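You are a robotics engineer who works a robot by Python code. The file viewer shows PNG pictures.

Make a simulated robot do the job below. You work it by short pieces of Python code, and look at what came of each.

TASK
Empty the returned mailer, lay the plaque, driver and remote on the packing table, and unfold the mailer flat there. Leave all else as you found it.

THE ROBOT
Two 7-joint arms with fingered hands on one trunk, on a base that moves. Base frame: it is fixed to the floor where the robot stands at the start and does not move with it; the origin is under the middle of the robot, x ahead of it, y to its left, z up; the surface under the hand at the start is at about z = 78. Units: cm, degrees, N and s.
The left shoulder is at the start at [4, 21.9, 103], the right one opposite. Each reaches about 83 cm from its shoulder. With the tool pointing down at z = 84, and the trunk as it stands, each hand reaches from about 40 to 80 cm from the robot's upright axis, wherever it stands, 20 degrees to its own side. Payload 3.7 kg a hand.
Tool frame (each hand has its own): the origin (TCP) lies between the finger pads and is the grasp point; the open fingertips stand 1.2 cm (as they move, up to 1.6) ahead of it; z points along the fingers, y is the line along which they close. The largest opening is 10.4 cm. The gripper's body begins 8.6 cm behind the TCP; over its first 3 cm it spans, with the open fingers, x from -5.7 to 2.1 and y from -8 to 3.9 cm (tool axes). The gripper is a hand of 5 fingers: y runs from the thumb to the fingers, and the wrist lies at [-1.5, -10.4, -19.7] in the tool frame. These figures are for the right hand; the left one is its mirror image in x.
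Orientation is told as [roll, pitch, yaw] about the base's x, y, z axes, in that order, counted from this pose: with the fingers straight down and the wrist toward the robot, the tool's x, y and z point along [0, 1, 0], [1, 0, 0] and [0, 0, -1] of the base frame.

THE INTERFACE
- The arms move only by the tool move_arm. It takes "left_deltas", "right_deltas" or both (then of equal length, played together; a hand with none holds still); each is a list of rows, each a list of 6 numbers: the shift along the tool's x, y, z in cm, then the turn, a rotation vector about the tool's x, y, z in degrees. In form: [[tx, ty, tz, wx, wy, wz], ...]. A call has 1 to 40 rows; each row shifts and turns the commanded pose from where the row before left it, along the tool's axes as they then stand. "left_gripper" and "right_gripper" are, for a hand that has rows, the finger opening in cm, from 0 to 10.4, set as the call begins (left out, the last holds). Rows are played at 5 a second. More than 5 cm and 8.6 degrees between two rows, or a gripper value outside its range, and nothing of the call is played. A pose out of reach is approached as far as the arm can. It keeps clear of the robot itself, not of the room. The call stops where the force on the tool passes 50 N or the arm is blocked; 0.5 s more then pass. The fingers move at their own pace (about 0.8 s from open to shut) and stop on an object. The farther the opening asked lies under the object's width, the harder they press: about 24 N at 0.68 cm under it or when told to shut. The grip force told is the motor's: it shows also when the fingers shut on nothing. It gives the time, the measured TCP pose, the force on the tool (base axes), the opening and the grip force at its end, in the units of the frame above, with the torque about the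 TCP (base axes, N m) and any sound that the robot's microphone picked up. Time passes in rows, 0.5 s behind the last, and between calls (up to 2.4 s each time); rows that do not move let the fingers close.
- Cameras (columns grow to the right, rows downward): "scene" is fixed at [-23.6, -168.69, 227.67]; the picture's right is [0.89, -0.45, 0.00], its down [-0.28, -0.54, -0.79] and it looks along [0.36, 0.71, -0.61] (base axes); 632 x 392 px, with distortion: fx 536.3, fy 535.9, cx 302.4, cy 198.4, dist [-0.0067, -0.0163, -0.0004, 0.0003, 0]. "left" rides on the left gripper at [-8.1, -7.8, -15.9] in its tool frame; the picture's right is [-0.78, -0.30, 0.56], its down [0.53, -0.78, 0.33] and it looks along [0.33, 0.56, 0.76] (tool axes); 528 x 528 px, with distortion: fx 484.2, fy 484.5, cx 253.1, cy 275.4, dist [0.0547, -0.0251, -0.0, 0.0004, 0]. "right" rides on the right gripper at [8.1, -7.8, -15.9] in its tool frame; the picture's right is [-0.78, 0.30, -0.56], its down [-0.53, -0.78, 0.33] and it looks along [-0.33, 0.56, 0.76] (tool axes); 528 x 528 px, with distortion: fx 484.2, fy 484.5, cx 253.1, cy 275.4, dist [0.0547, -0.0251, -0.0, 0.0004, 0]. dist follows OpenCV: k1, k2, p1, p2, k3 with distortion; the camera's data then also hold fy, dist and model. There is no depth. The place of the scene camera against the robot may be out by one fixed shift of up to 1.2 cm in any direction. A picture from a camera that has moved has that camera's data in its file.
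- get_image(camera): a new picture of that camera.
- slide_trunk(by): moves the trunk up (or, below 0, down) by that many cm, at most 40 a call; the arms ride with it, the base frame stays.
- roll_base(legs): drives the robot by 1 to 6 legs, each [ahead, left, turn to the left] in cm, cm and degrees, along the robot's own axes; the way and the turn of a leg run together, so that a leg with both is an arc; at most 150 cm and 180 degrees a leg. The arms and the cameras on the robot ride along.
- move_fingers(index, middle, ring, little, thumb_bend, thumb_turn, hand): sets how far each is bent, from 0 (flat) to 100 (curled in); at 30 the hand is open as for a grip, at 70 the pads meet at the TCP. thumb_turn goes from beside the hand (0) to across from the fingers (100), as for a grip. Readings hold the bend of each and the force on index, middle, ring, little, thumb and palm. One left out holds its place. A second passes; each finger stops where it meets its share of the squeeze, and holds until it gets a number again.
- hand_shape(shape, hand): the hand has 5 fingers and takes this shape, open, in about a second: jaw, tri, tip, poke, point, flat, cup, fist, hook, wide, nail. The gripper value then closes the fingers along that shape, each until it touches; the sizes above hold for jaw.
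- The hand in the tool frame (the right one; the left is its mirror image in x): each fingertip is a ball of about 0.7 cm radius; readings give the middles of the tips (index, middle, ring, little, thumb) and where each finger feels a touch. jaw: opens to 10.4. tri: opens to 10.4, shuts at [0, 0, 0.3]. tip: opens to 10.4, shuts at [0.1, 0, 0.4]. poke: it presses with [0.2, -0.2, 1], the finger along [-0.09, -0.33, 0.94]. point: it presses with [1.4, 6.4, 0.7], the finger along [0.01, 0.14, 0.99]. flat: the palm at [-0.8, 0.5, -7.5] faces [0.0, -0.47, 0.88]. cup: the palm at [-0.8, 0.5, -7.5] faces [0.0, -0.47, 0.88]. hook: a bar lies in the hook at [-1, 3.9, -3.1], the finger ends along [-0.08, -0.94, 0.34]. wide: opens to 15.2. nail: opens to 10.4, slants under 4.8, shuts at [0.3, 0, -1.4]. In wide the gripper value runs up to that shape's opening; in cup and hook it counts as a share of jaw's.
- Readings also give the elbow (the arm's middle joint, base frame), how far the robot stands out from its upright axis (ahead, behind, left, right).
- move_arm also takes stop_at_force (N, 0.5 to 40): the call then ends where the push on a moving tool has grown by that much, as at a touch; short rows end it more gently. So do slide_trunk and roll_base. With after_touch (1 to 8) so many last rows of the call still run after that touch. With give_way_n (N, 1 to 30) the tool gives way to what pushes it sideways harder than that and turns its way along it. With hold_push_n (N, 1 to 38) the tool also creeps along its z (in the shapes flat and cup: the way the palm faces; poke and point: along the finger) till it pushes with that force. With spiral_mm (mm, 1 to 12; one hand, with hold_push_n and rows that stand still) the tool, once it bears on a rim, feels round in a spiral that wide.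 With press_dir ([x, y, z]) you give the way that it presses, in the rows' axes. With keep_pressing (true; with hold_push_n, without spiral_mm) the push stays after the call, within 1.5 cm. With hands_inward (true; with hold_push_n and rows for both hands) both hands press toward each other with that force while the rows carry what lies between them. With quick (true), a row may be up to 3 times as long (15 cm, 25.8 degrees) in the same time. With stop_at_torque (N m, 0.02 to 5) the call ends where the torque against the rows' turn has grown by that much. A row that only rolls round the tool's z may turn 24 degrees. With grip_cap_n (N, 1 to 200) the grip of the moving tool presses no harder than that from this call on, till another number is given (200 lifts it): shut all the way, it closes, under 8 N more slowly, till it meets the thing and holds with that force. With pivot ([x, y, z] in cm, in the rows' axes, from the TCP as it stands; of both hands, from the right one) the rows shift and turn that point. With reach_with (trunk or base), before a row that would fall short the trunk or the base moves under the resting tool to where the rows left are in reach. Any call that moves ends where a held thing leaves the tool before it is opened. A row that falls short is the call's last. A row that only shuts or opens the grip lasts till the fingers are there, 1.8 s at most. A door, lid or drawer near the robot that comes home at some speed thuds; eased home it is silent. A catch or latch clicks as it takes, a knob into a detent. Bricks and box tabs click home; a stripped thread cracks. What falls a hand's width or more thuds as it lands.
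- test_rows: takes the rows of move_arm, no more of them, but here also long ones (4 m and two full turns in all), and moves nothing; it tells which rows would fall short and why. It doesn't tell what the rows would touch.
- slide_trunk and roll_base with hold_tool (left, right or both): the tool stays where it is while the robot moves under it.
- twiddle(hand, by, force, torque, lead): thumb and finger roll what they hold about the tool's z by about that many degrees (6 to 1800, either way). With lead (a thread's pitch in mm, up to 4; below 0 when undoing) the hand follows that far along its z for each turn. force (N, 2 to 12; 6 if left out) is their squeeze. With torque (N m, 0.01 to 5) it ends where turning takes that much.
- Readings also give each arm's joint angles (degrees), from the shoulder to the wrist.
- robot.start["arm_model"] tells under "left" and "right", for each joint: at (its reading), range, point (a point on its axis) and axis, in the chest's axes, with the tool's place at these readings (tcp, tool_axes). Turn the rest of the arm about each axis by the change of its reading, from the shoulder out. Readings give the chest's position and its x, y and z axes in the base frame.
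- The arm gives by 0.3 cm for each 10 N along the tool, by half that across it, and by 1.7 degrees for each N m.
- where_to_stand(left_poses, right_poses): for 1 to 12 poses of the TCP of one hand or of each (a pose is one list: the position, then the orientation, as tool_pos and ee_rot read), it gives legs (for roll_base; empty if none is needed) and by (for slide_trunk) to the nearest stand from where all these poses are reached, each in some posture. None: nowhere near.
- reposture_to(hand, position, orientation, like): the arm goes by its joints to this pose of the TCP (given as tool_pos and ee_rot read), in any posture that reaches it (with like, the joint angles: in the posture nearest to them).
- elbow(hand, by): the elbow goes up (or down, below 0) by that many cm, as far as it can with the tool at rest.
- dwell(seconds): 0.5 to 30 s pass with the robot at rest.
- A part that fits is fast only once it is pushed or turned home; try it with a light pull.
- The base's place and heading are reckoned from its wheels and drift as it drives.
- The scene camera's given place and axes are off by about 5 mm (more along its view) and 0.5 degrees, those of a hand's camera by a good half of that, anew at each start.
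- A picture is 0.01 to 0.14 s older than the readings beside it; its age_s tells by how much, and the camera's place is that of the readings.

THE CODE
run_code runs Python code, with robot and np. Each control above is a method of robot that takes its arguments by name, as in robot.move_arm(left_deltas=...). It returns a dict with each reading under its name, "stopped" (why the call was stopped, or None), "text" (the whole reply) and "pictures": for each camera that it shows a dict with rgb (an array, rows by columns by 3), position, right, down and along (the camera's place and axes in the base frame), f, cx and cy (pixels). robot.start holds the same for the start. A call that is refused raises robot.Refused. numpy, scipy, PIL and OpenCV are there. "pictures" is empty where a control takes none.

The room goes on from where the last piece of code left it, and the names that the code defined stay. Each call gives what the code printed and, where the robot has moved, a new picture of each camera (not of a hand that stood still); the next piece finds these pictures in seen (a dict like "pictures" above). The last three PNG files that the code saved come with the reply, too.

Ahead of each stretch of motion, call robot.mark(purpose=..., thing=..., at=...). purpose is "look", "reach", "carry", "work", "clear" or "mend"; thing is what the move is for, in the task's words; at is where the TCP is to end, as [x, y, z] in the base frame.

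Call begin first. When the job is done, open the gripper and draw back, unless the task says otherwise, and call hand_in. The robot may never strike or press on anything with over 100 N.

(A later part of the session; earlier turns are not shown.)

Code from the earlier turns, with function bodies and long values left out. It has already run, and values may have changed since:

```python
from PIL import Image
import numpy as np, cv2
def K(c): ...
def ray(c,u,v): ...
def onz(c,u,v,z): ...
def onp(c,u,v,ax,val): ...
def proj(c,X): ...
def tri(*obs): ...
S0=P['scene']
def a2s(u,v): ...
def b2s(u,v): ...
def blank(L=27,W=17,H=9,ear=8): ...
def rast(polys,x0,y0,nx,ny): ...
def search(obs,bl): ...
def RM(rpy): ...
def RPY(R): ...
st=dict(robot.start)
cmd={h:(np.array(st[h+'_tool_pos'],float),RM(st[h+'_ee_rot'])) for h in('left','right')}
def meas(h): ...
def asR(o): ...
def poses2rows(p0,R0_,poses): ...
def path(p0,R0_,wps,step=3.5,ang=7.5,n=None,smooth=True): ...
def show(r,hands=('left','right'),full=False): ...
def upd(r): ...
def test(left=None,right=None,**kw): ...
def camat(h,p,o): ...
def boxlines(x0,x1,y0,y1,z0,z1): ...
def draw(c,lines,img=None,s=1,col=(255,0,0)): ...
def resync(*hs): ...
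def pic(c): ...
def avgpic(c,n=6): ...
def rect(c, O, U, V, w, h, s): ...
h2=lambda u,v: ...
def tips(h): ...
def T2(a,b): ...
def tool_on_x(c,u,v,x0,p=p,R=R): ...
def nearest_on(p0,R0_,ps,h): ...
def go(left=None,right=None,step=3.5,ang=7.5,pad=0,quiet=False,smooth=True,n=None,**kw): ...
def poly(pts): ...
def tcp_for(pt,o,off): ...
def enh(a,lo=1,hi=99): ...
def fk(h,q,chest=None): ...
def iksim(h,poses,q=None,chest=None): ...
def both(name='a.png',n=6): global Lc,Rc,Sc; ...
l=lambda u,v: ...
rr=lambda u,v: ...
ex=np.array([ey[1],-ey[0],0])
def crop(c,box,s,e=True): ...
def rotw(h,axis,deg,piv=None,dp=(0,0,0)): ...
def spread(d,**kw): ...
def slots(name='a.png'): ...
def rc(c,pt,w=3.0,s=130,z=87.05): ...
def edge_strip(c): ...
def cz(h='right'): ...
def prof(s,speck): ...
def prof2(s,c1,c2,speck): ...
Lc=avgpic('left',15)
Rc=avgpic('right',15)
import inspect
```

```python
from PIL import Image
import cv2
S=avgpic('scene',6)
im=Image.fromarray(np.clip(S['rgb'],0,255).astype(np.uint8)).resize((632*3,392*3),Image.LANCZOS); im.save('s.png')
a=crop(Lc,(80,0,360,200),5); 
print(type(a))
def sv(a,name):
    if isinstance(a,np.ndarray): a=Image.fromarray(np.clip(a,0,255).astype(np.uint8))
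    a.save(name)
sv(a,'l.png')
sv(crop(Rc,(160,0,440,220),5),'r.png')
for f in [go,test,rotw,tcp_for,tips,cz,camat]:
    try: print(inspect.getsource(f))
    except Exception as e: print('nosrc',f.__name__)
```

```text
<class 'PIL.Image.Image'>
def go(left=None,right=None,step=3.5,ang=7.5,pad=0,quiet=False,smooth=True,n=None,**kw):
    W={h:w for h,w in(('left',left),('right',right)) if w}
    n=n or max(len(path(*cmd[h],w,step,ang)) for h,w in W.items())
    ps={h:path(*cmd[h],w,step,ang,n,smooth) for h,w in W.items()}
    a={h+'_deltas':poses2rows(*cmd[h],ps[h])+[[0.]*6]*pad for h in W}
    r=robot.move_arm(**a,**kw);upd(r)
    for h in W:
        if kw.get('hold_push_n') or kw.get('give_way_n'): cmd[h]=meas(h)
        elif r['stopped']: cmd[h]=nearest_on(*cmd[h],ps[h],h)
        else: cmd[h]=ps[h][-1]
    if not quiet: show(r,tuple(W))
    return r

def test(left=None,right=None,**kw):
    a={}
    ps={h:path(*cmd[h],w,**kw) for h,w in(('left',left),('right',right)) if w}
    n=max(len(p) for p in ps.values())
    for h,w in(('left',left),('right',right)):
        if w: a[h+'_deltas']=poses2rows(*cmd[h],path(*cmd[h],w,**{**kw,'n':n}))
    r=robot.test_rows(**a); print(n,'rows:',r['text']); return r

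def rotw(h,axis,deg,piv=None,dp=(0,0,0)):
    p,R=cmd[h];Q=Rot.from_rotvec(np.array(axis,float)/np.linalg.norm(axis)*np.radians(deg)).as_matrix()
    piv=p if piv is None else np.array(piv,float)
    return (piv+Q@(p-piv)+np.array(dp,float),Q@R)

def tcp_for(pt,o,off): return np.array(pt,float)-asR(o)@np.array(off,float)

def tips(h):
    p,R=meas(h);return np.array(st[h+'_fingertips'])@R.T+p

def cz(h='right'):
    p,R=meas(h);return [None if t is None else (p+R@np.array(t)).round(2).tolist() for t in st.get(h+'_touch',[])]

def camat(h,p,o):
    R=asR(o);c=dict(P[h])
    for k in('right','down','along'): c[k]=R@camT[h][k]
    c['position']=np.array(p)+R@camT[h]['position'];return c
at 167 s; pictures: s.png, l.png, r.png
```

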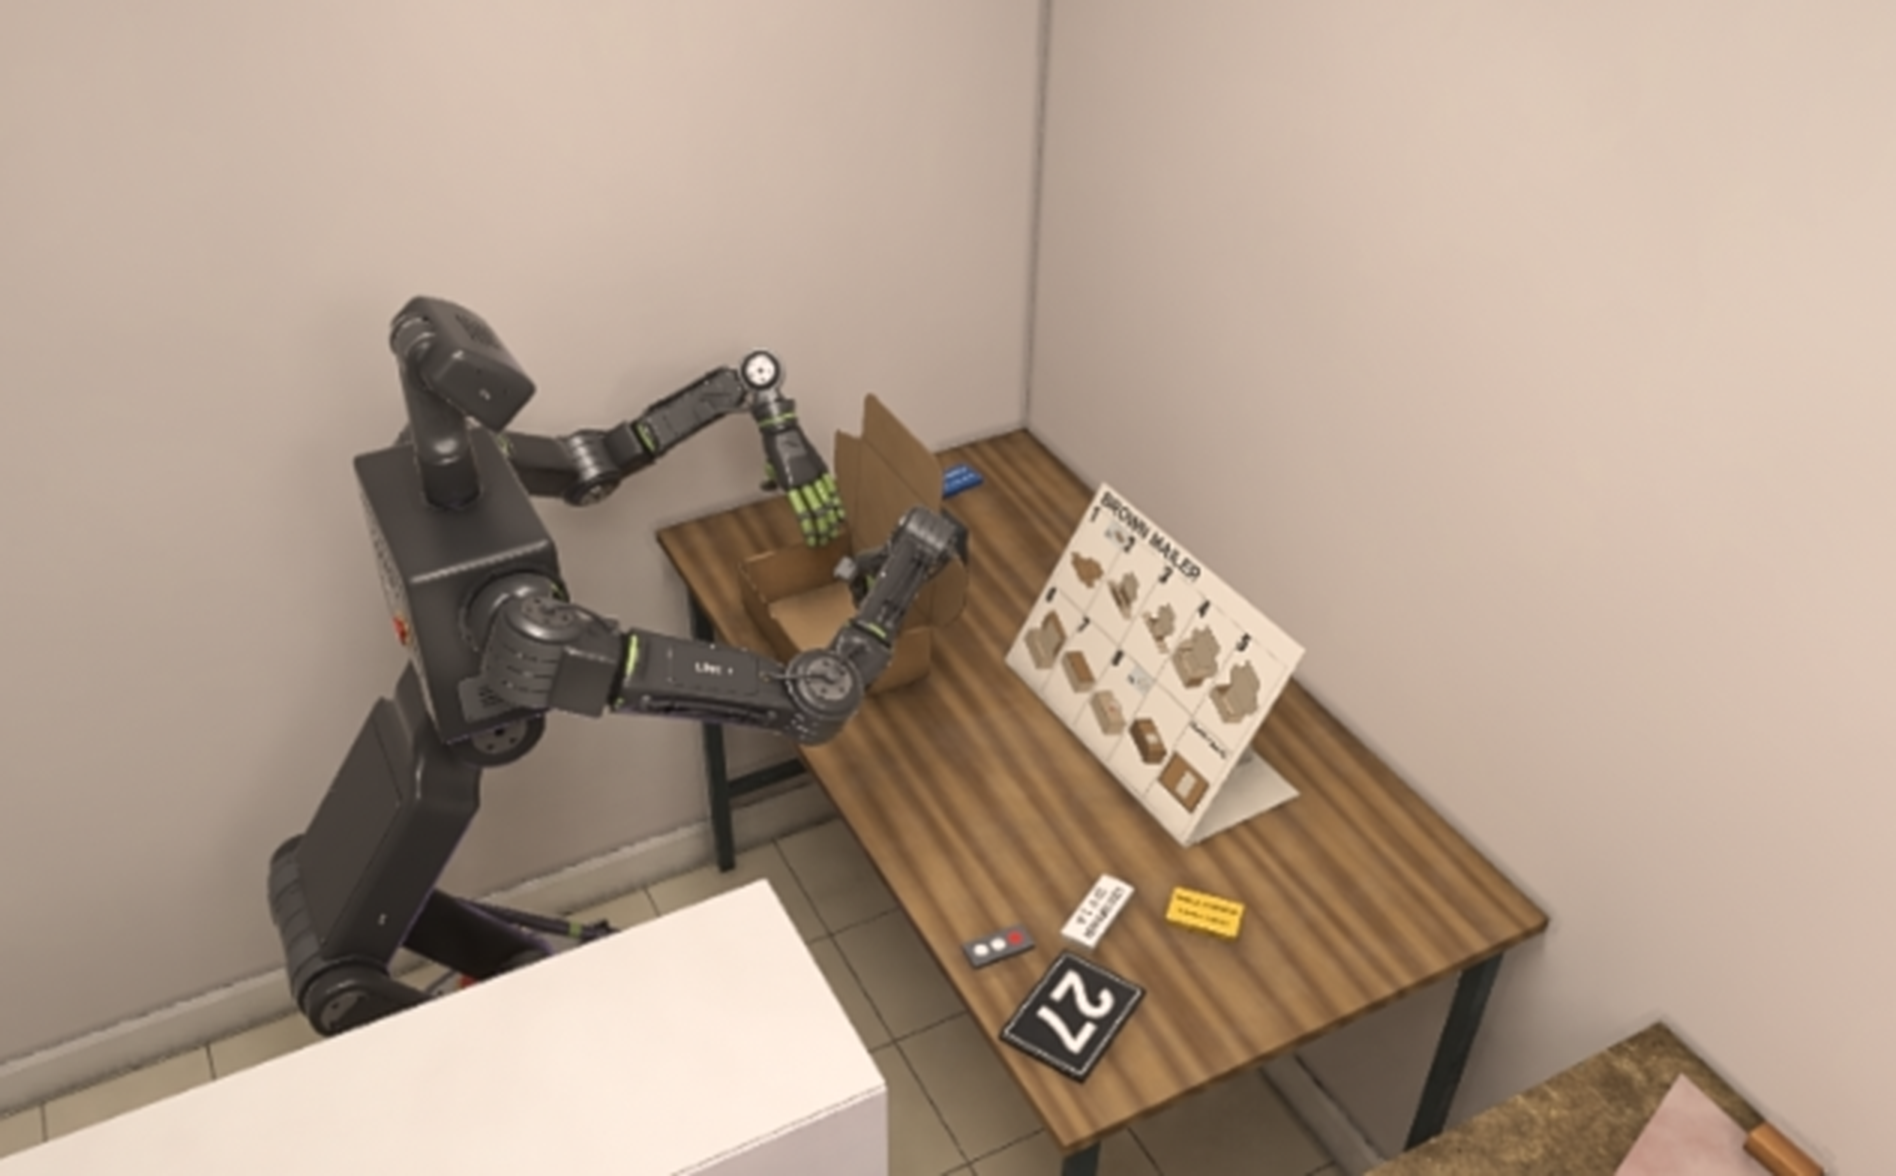

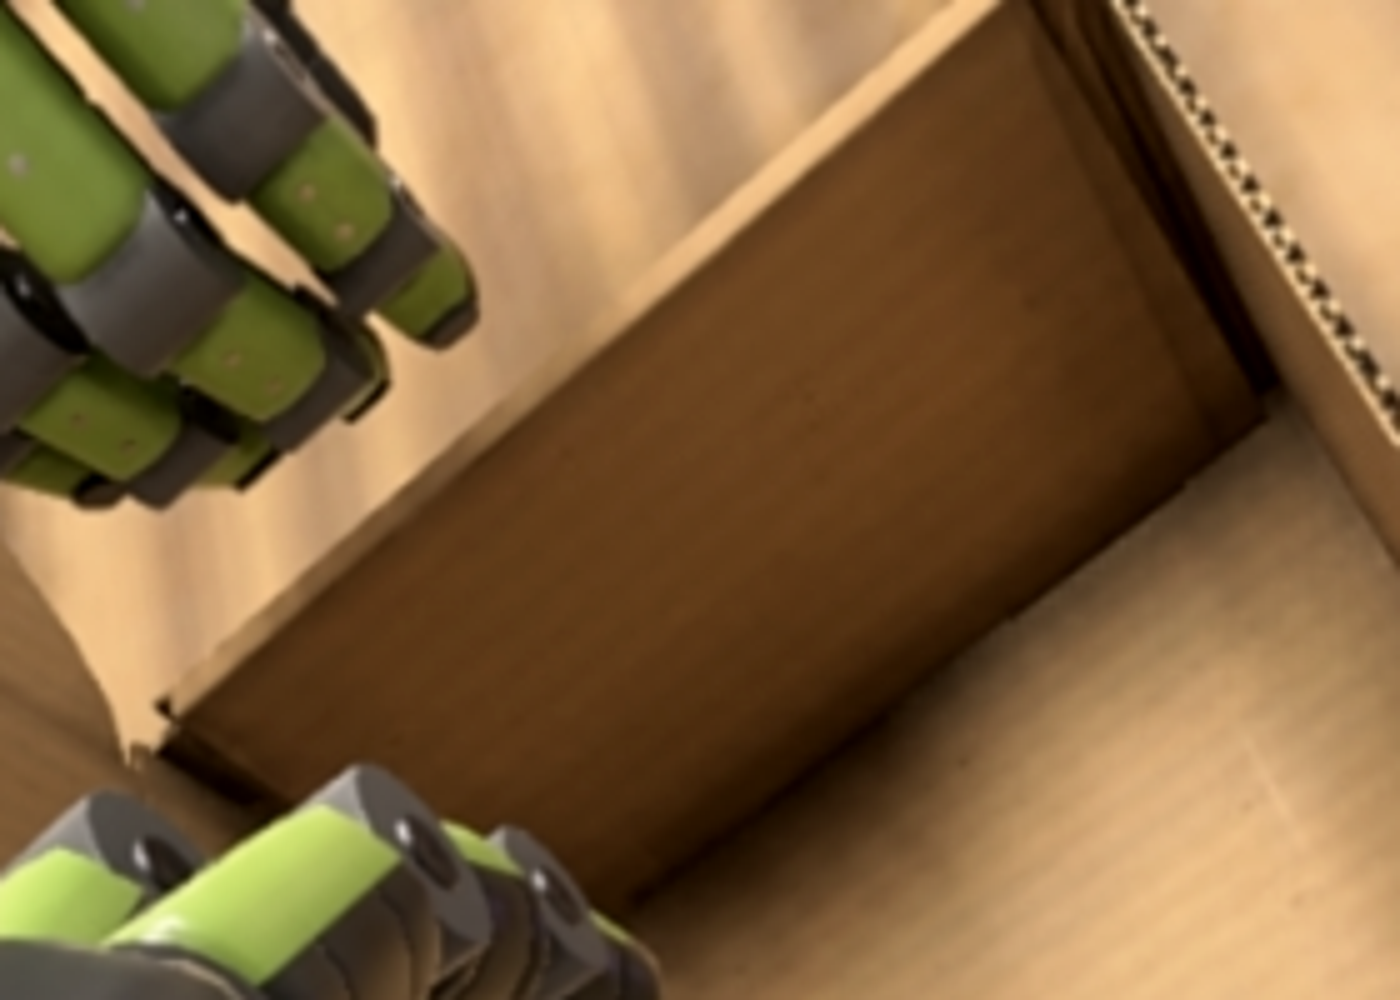

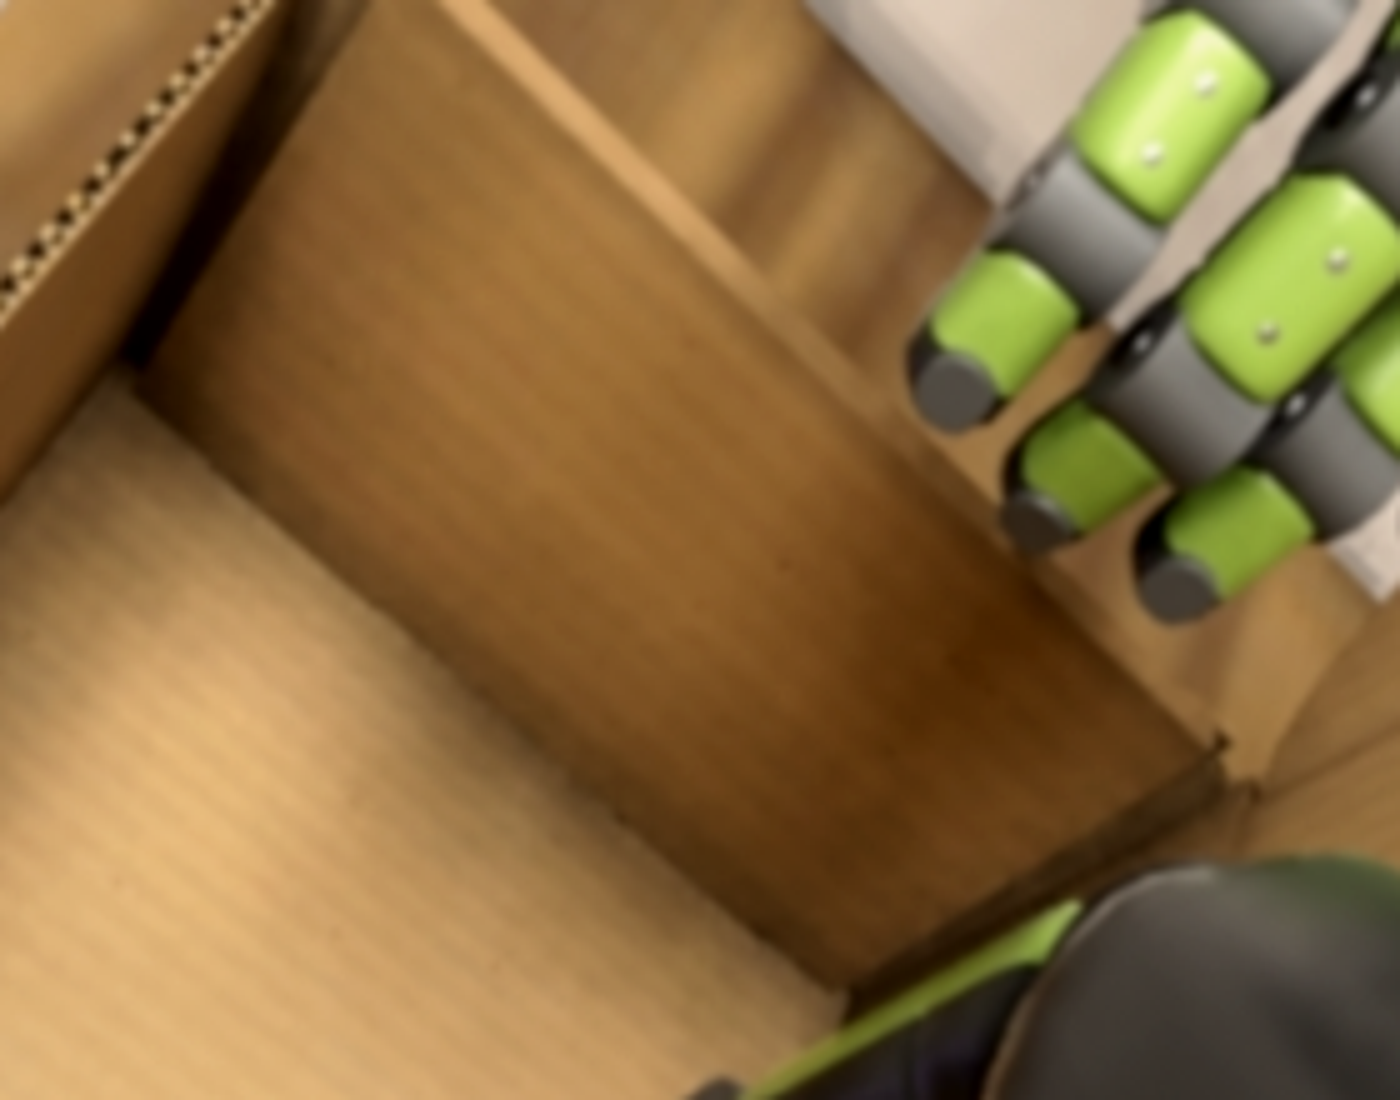

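```python
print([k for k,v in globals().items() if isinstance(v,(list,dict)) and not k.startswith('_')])
print(st['left_fingertips'],st['left_bend'])
print(st['right_fingertips'],st['right_bend'])
print(st['text'])
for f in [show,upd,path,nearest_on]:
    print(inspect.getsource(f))
L12=avgpic('left',16);R12=avgpic('right',16)
sv(crop(R12,(320,30,528,140),8),'a.png')
sv(crop(L12,(30,10,230,250),5),'b.png')
sv(crop(R12,(190,220,370,370),7),'c.png')
```

```text
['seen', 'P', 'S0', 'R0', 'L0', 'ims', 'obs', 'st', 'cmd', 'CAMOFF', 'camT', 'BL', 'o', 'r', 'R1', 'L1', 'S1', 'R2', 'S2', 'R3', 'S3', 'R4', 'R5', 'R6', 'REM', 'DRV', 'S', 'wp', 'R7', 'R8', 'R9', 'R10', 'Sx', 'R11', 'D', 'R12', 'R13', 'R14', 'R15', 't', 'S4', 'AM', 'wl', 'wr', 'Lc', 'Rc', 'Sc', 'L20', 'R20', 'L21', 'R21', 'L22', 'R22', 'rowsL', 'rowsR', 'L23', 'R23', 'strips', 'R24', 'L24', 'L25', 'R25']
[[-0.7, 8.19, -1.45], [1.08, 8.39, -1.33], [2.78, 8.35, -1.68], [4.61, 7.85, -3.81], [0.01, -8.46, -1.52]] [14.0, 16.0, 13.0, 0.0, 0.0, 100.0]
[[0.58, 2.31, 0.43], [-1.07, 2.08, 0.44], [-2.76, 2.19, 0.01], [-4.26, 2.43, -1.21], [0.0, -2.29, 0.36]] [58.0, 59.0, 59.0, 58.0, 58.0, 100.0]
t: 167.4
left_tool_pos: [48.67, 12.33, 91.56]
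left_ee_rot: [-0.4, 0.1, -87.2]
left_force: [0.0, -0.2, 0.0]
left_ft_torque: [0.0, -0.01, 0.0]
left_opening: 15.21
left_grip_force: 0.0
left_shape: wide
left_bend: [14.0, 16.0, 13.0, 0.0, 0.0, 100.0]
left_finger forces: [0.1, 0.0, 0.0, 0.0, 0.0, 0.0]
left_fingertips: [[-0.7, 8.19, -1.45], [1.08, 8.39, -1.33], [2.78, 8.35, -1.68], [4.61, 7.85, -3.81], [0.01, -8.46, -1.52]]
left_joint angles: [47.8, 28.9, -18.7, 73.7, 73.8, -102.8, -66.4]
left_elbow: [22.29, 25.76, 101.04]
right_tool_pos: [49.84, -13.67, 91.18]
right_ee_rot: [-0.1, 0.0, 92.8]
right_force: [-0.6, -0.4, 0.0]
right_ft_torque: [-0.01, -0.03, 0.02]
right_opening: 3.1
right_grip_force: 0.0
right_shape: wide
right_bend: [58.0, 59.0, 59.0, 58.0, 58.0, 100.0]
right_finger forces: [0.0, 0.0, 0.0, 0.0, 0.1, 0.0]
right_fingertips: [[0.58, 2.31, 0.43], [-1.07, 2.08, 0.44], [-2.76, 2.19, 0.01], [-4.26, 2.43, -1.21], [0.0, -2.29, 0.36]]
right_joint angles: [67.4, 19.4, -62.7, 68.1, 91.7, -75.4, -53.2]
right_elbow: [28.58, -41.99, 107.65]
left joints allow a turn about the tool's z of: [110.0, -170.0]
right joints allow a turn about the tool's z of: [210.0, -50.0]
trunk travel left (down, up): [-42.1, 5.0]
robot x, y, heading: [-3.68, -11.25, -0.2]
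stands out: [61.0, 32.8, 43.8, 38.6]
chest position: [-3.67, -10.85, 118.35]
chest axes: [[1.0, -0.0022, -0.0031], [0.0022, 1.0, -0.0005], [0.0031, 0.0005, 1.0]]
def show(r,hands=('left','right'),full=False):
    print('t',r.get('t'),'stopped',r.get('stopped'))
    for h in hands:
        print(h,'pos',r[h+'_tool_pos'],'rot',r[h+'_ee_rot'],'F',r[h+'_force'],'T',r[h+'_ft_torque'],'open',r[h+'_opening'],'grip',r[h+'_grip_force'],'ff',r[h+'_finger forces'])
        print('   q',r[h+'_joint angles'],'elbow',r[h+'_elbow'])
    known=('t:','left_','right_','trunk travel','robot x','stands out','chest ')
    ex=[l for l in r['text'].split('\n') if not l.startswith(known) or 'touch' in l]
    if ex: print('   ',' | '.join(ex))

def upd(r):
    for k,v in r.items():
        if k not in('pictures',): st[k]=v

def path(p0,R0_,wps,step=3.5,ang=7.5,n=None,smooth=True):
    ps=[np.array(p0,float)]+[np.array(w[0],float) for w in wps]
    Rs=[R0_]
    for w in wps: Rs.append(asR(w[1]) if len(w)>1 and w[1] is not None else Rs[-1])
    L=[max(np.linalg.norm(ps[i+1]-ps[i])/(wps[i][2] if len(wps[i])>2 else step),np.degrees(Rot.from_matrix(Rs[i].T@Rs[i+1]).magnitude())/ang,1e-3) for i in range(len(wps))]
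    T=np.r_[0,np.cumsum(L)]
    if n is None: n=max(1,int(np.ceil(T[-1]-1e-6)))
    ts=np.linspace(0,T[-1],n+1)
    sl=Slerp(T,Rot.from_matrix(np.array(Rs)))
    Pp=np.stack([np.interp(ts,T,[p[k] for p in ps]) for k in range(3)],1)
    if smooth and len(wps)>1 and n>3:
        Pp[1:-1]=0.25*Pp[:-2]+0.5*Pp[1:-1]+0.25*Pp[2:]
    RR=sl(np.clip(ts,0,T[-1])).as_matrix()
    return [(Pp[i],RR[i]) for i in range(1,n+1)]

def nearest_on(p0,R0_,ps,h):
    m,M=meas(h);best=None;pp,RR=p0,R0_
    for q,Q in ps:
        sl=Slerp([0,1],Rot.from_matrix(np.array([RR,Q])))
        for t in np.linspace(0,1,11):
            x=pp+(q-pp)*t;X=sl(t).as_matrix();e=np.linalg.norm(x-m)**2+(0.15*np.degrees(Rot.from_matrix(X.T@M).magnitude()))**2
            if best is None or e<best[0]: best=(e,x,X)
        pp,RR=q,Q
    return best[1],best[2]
at 167 s; pictures: a.png, b.png, c.png
```

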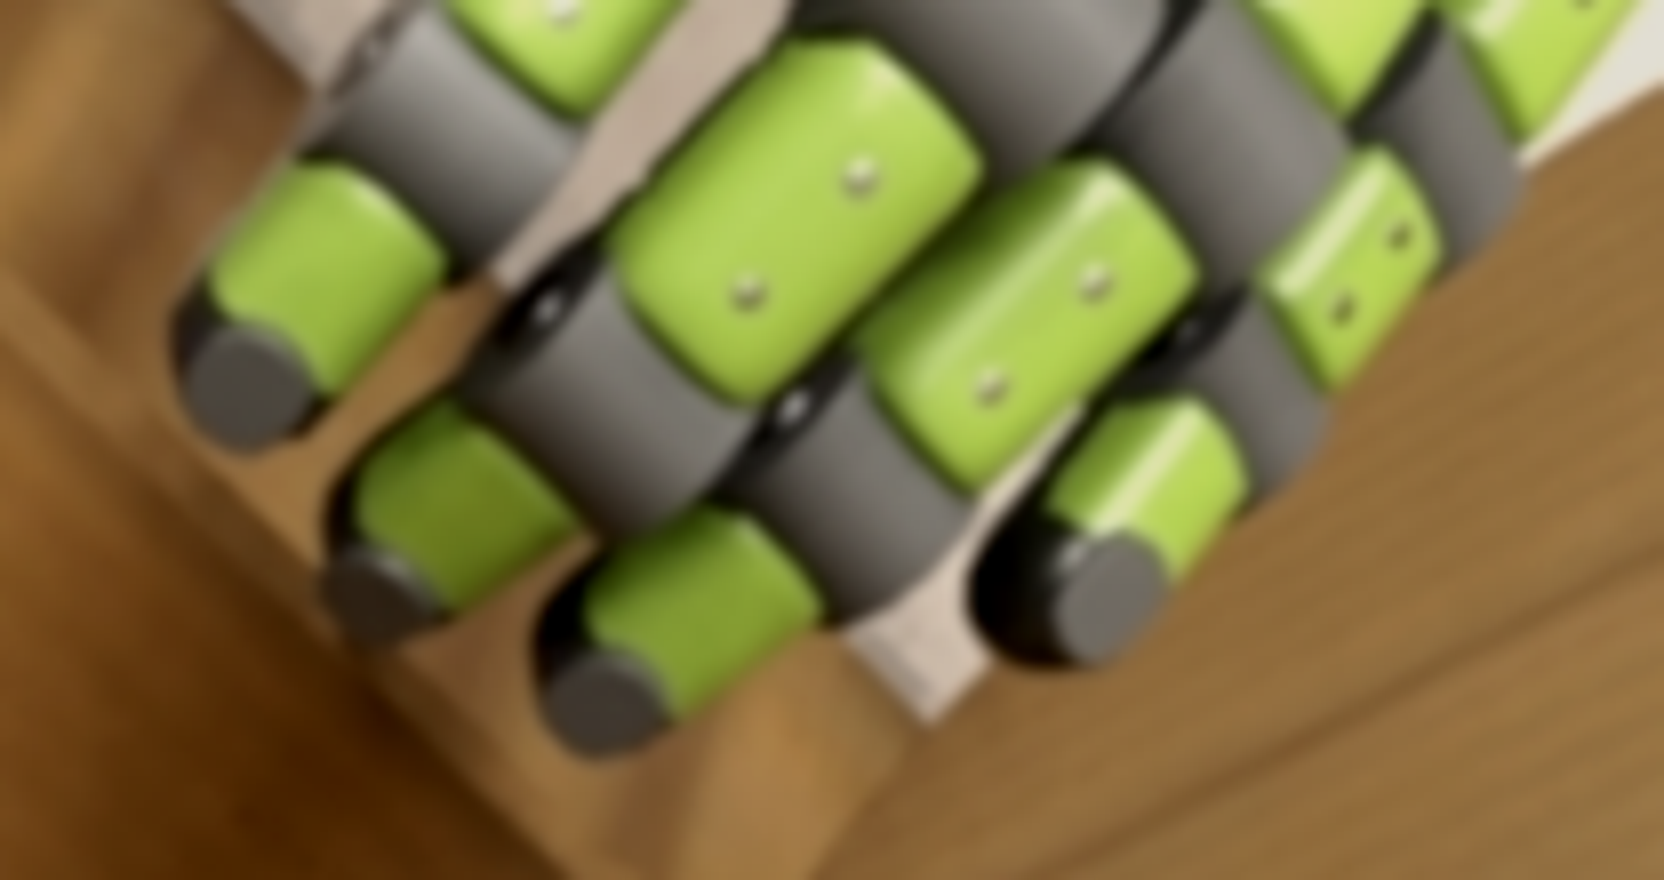

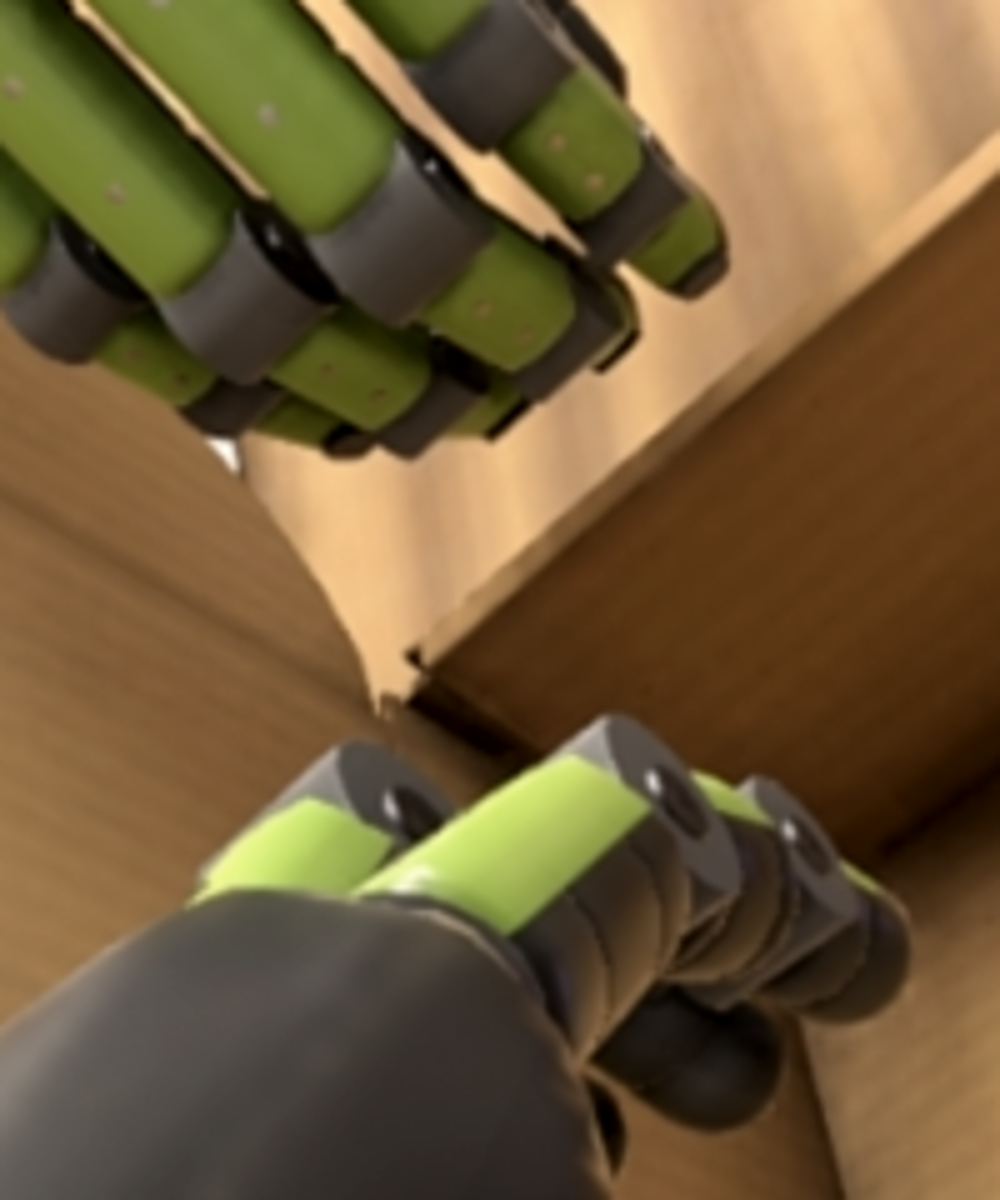

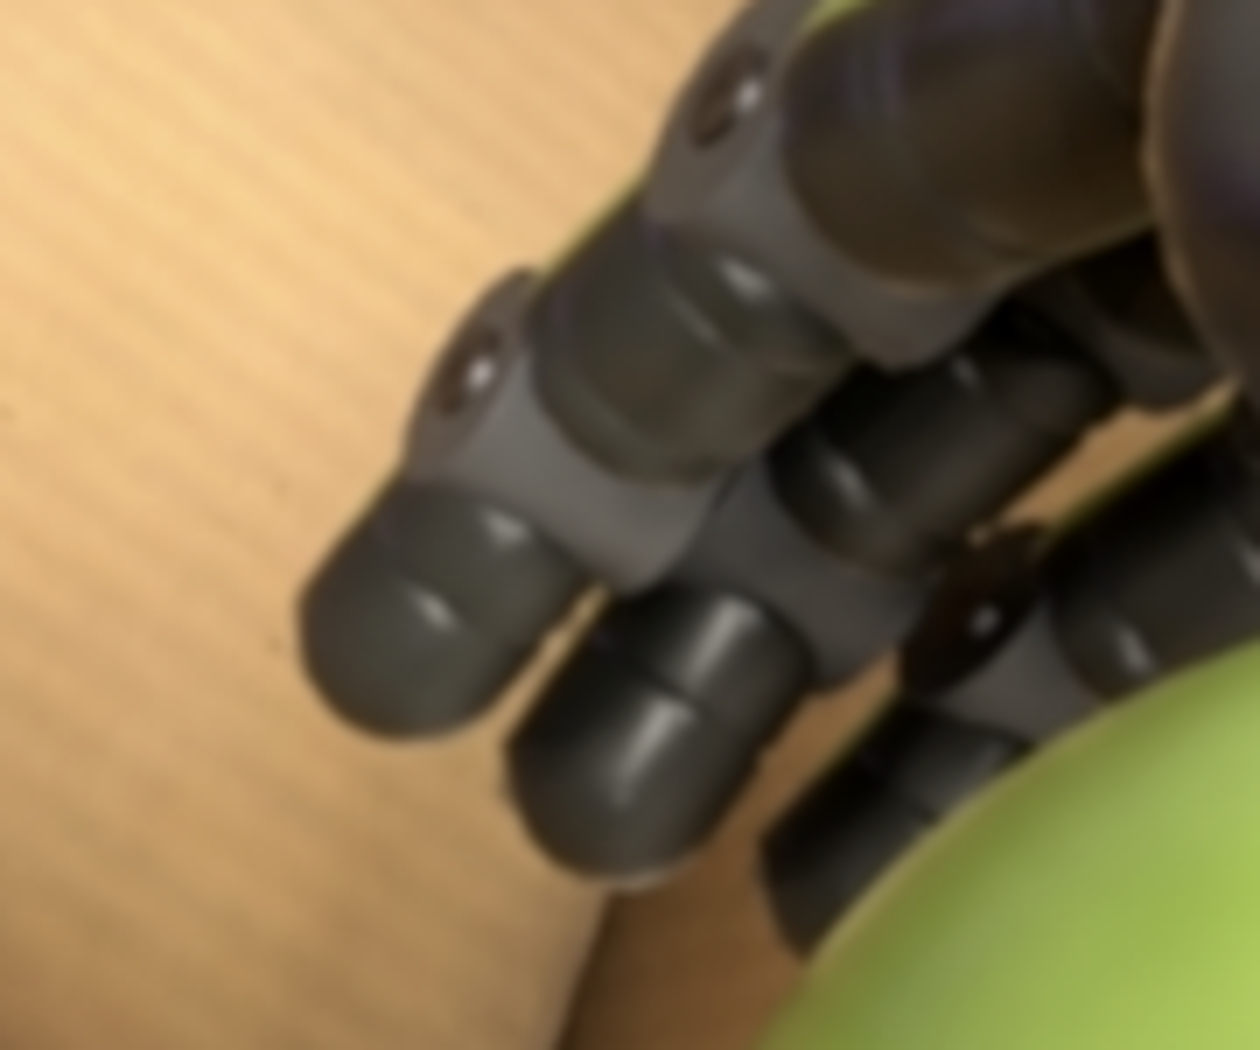

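```python
robot.mark(purpose='reach',thing="mailer's left inner wall",at=[51,8,83])
r=robot.hand_shape(shape='point',hand='right');upd(r);show(r,('right',))
print(st['right_fingertips'],st['right_bend'])
both('a.png')
```

```text
t 169.1 stopped None
right pos [49.85, -13.67, 91.18] rot [-0.1, 0.1, 92.9] F [0.0, 0.5, -0.2] T [-0.01, -0.03, 0.0] open 0.0 grip 0.0 ff [0.0, 0.1, 0.0, 0.1, 0.1, 0.0]
   q [67.4, 19.3, -62.7, 68.0, 91.7, -75.5, -53.2] elbow [28.63, -41.97, 107.56]
[[1.26, 6.03, 0.18], [-0.98, -0.8, -5.27], [-2.46, -0.95, -5.95], [-3.67, -1.13, -6.11], [1.9, 3.25, -2.61]] [28.0, 97.0, 98.0, 96.0, 97.0, 59.0]
at 169 s; pictures: scene, right, a.png
```

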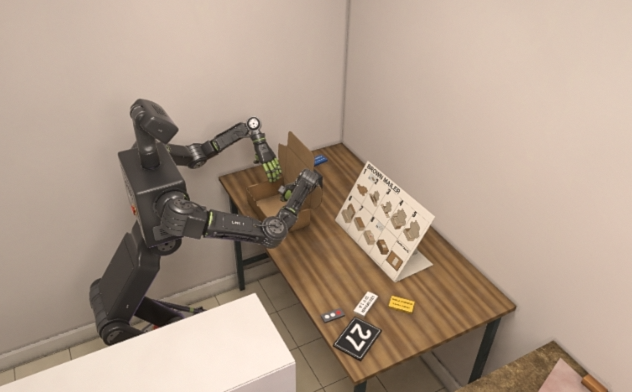

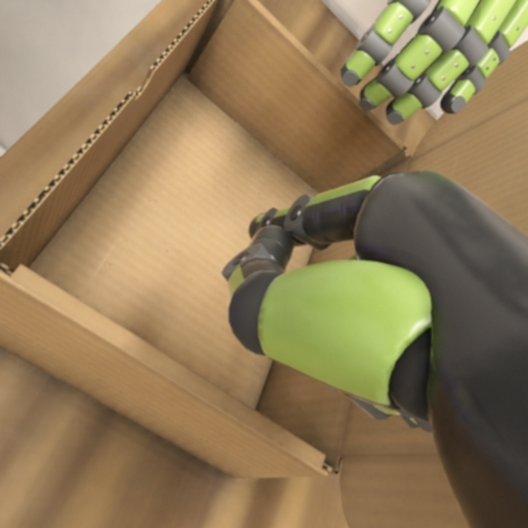

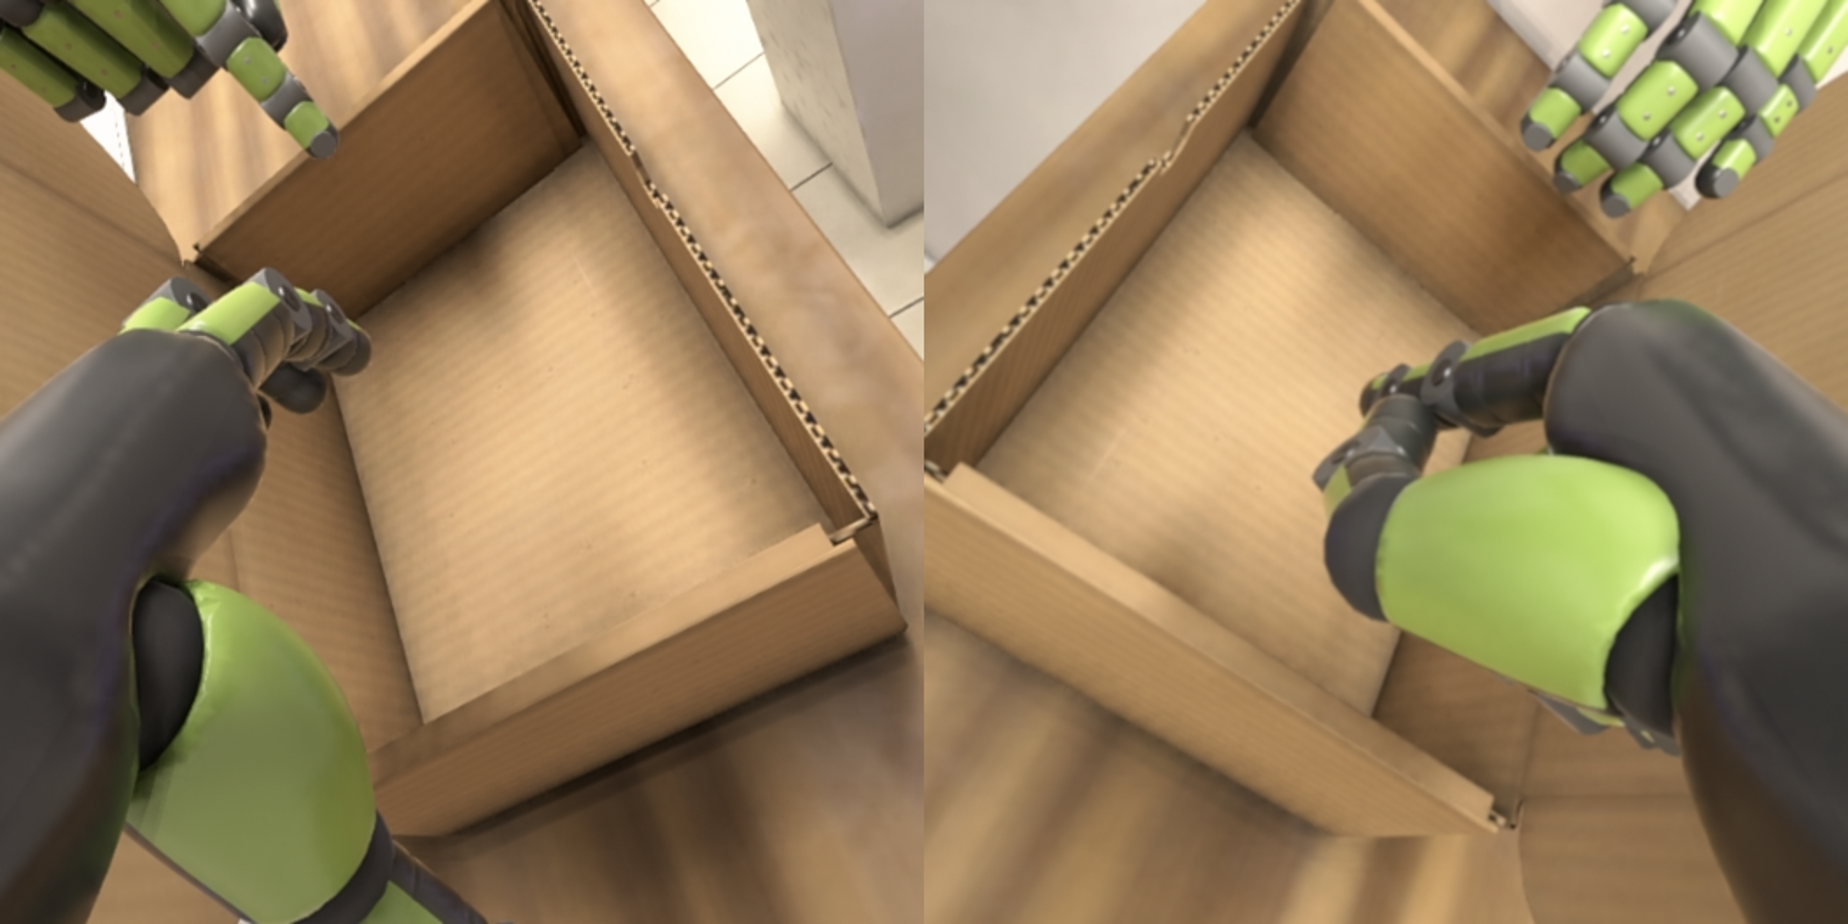

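```python
r=robot.get_image(camera='right');print({k:r[k] for k in r if k in('right_fingertips','right_bend','t')})
upd(r)
L12=avgpic('left',24);R12=avgpic('right',24)
sv(crop(L12,(0,0,220,110),8),'a.png')
sv(crop(R12,(210,160,400,320),7),'b.png')
```

```text
{}
at 169 s; pictures: a.png, b.png
```

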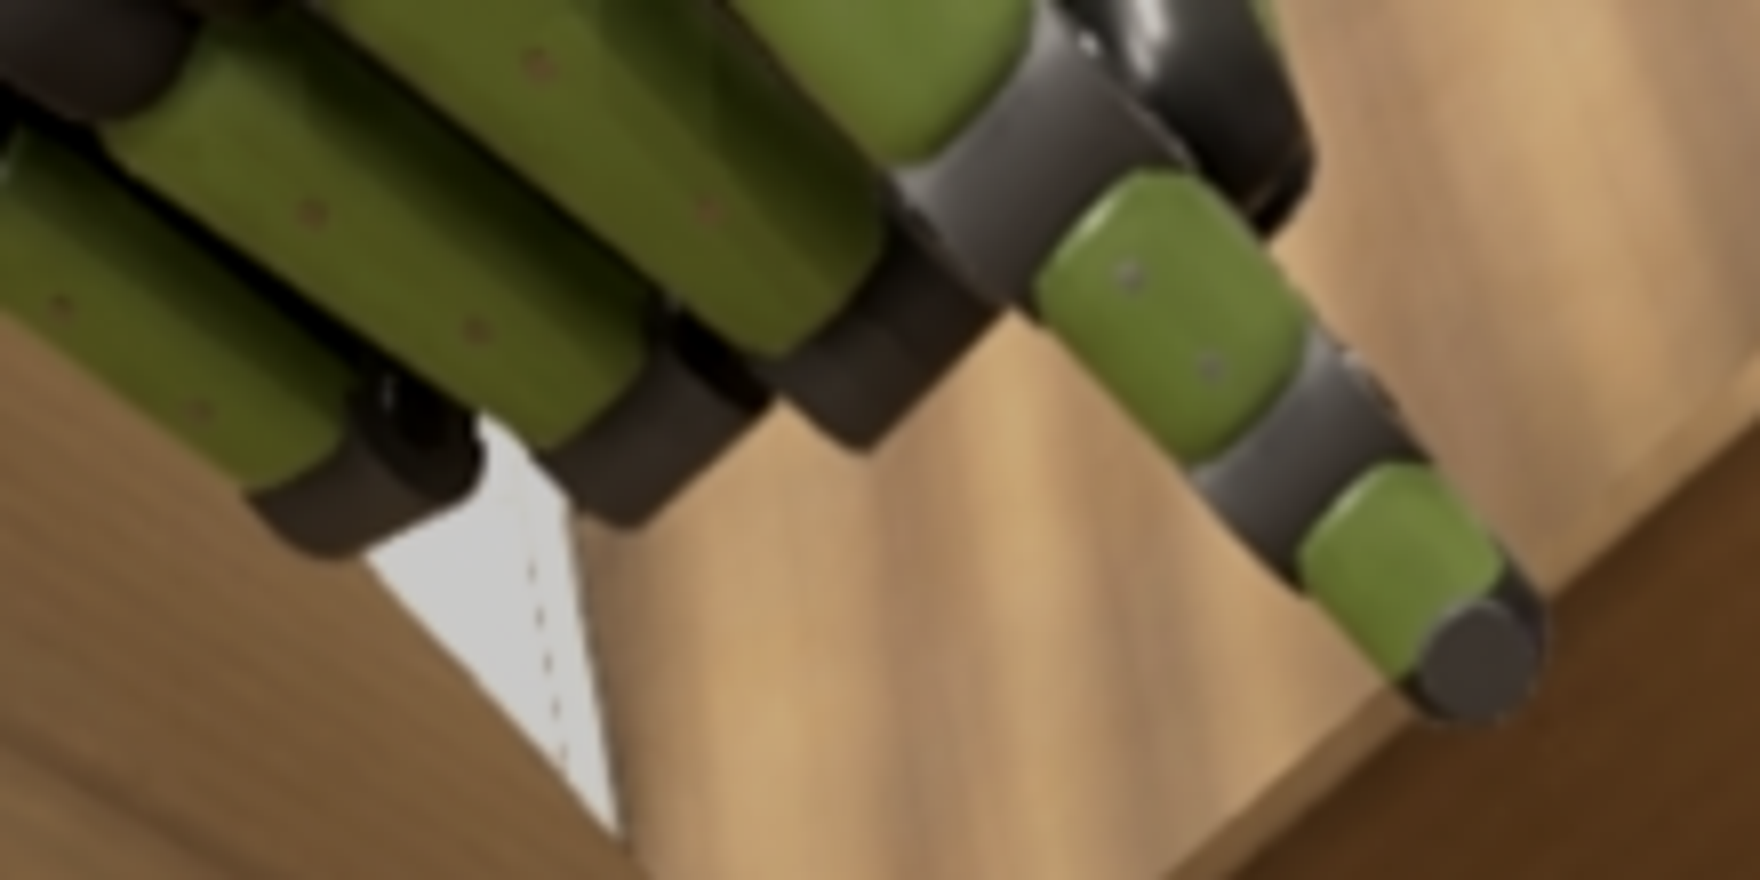

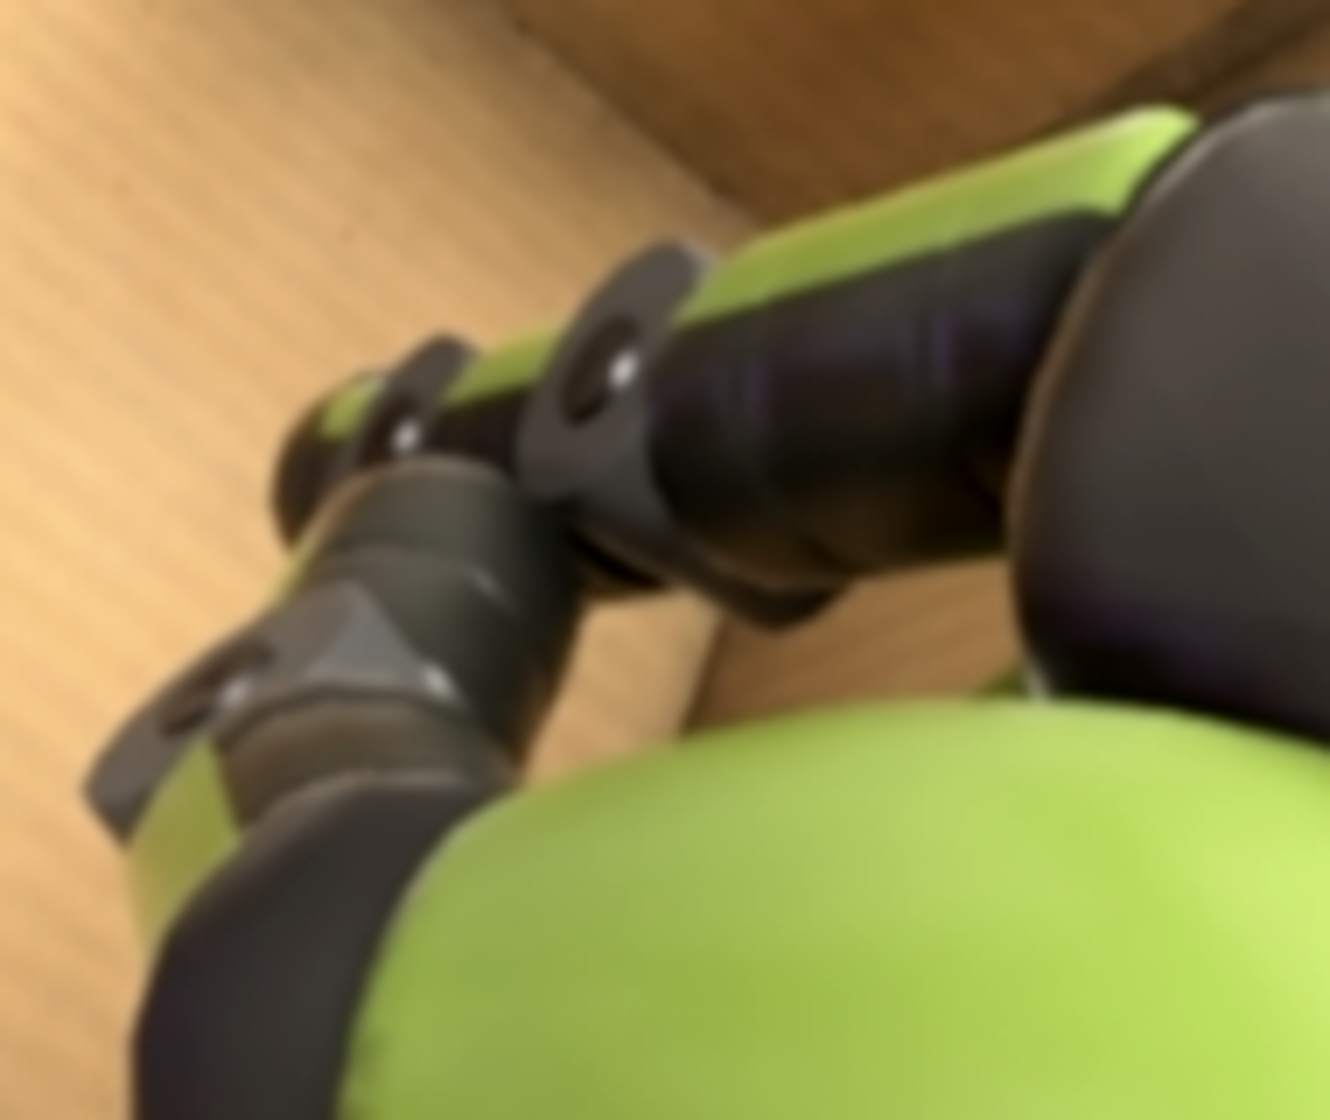

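```python
def zoom(c,box,s,g=0.55):
    x0,y0,x1,y1=box
    a=np.asarray(c['rgb'],float)[y0:y1,x0:x1]/255
    a=cv2.resize(a,None,fx=s,fy=s,interpolation=cv2.INTER_CUBIC)
    a=np.clip(a,0,1)**g
    lo,hi=np.percentile(a,0.2),np.percentile(a,99.8)
    return np.ascontiguousarray((np.clip((a-lo)/(hi-lo),0,1)*255).astype(np.uint8))
L12=avgpic('left',40)
box=(155,50,205,100);s=20
z=zoom(L12,box,s)
p,R=meas('right')
tip=p+R@np.array([1.35,6.38,-0.12]);f=R@np.array([0.01,0.14,0.99]);d=R@np.array([0,0.99,-0.14]);e=R@np.array([1,0,0])
def px(c,X,box,s):
    u=np.array(proj(c,np.array(X))).ravel();return ((u-np.array(box[:2])+0.5)*s)
t=px(L12,tip,box,s);print(t,px(L12,tip+f,box,s)-t,px(L12,tip+d,box,s)-t,px(L12,tip+e,box,s)-t, np.linalg.norm(tip-L12['position']), 484.2/np.dot(tip-L12['position'],L12['along'])*s)
z2=z.copy()
cv2.circle(z2,tuple(t.astype(int)),5,(255,0,0),-1)
sv(np.hstack([z,z2]),'a.png')
print(st.get('left_touch'),st.get('right_touch'))
sv(Image.fromarray(np.clip(S0['rgb'],0,255).astype(np.uint8)).crop((220,110,380,270)).resize((960,960),Image.LANCZOS),'b.png')
```

```text
[466.54 469.12] [224.68 233.77] [ 40.73 153.47] [ 241.43 -223.9 ] 32.61053409538217 324.6230291512132
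[None, None, None, [5.19, 8.11, -4.29], None] [[0.63, 0.32, 0.16], None, None, None, None]
at 169 s; pictures: a.png, b.png
```

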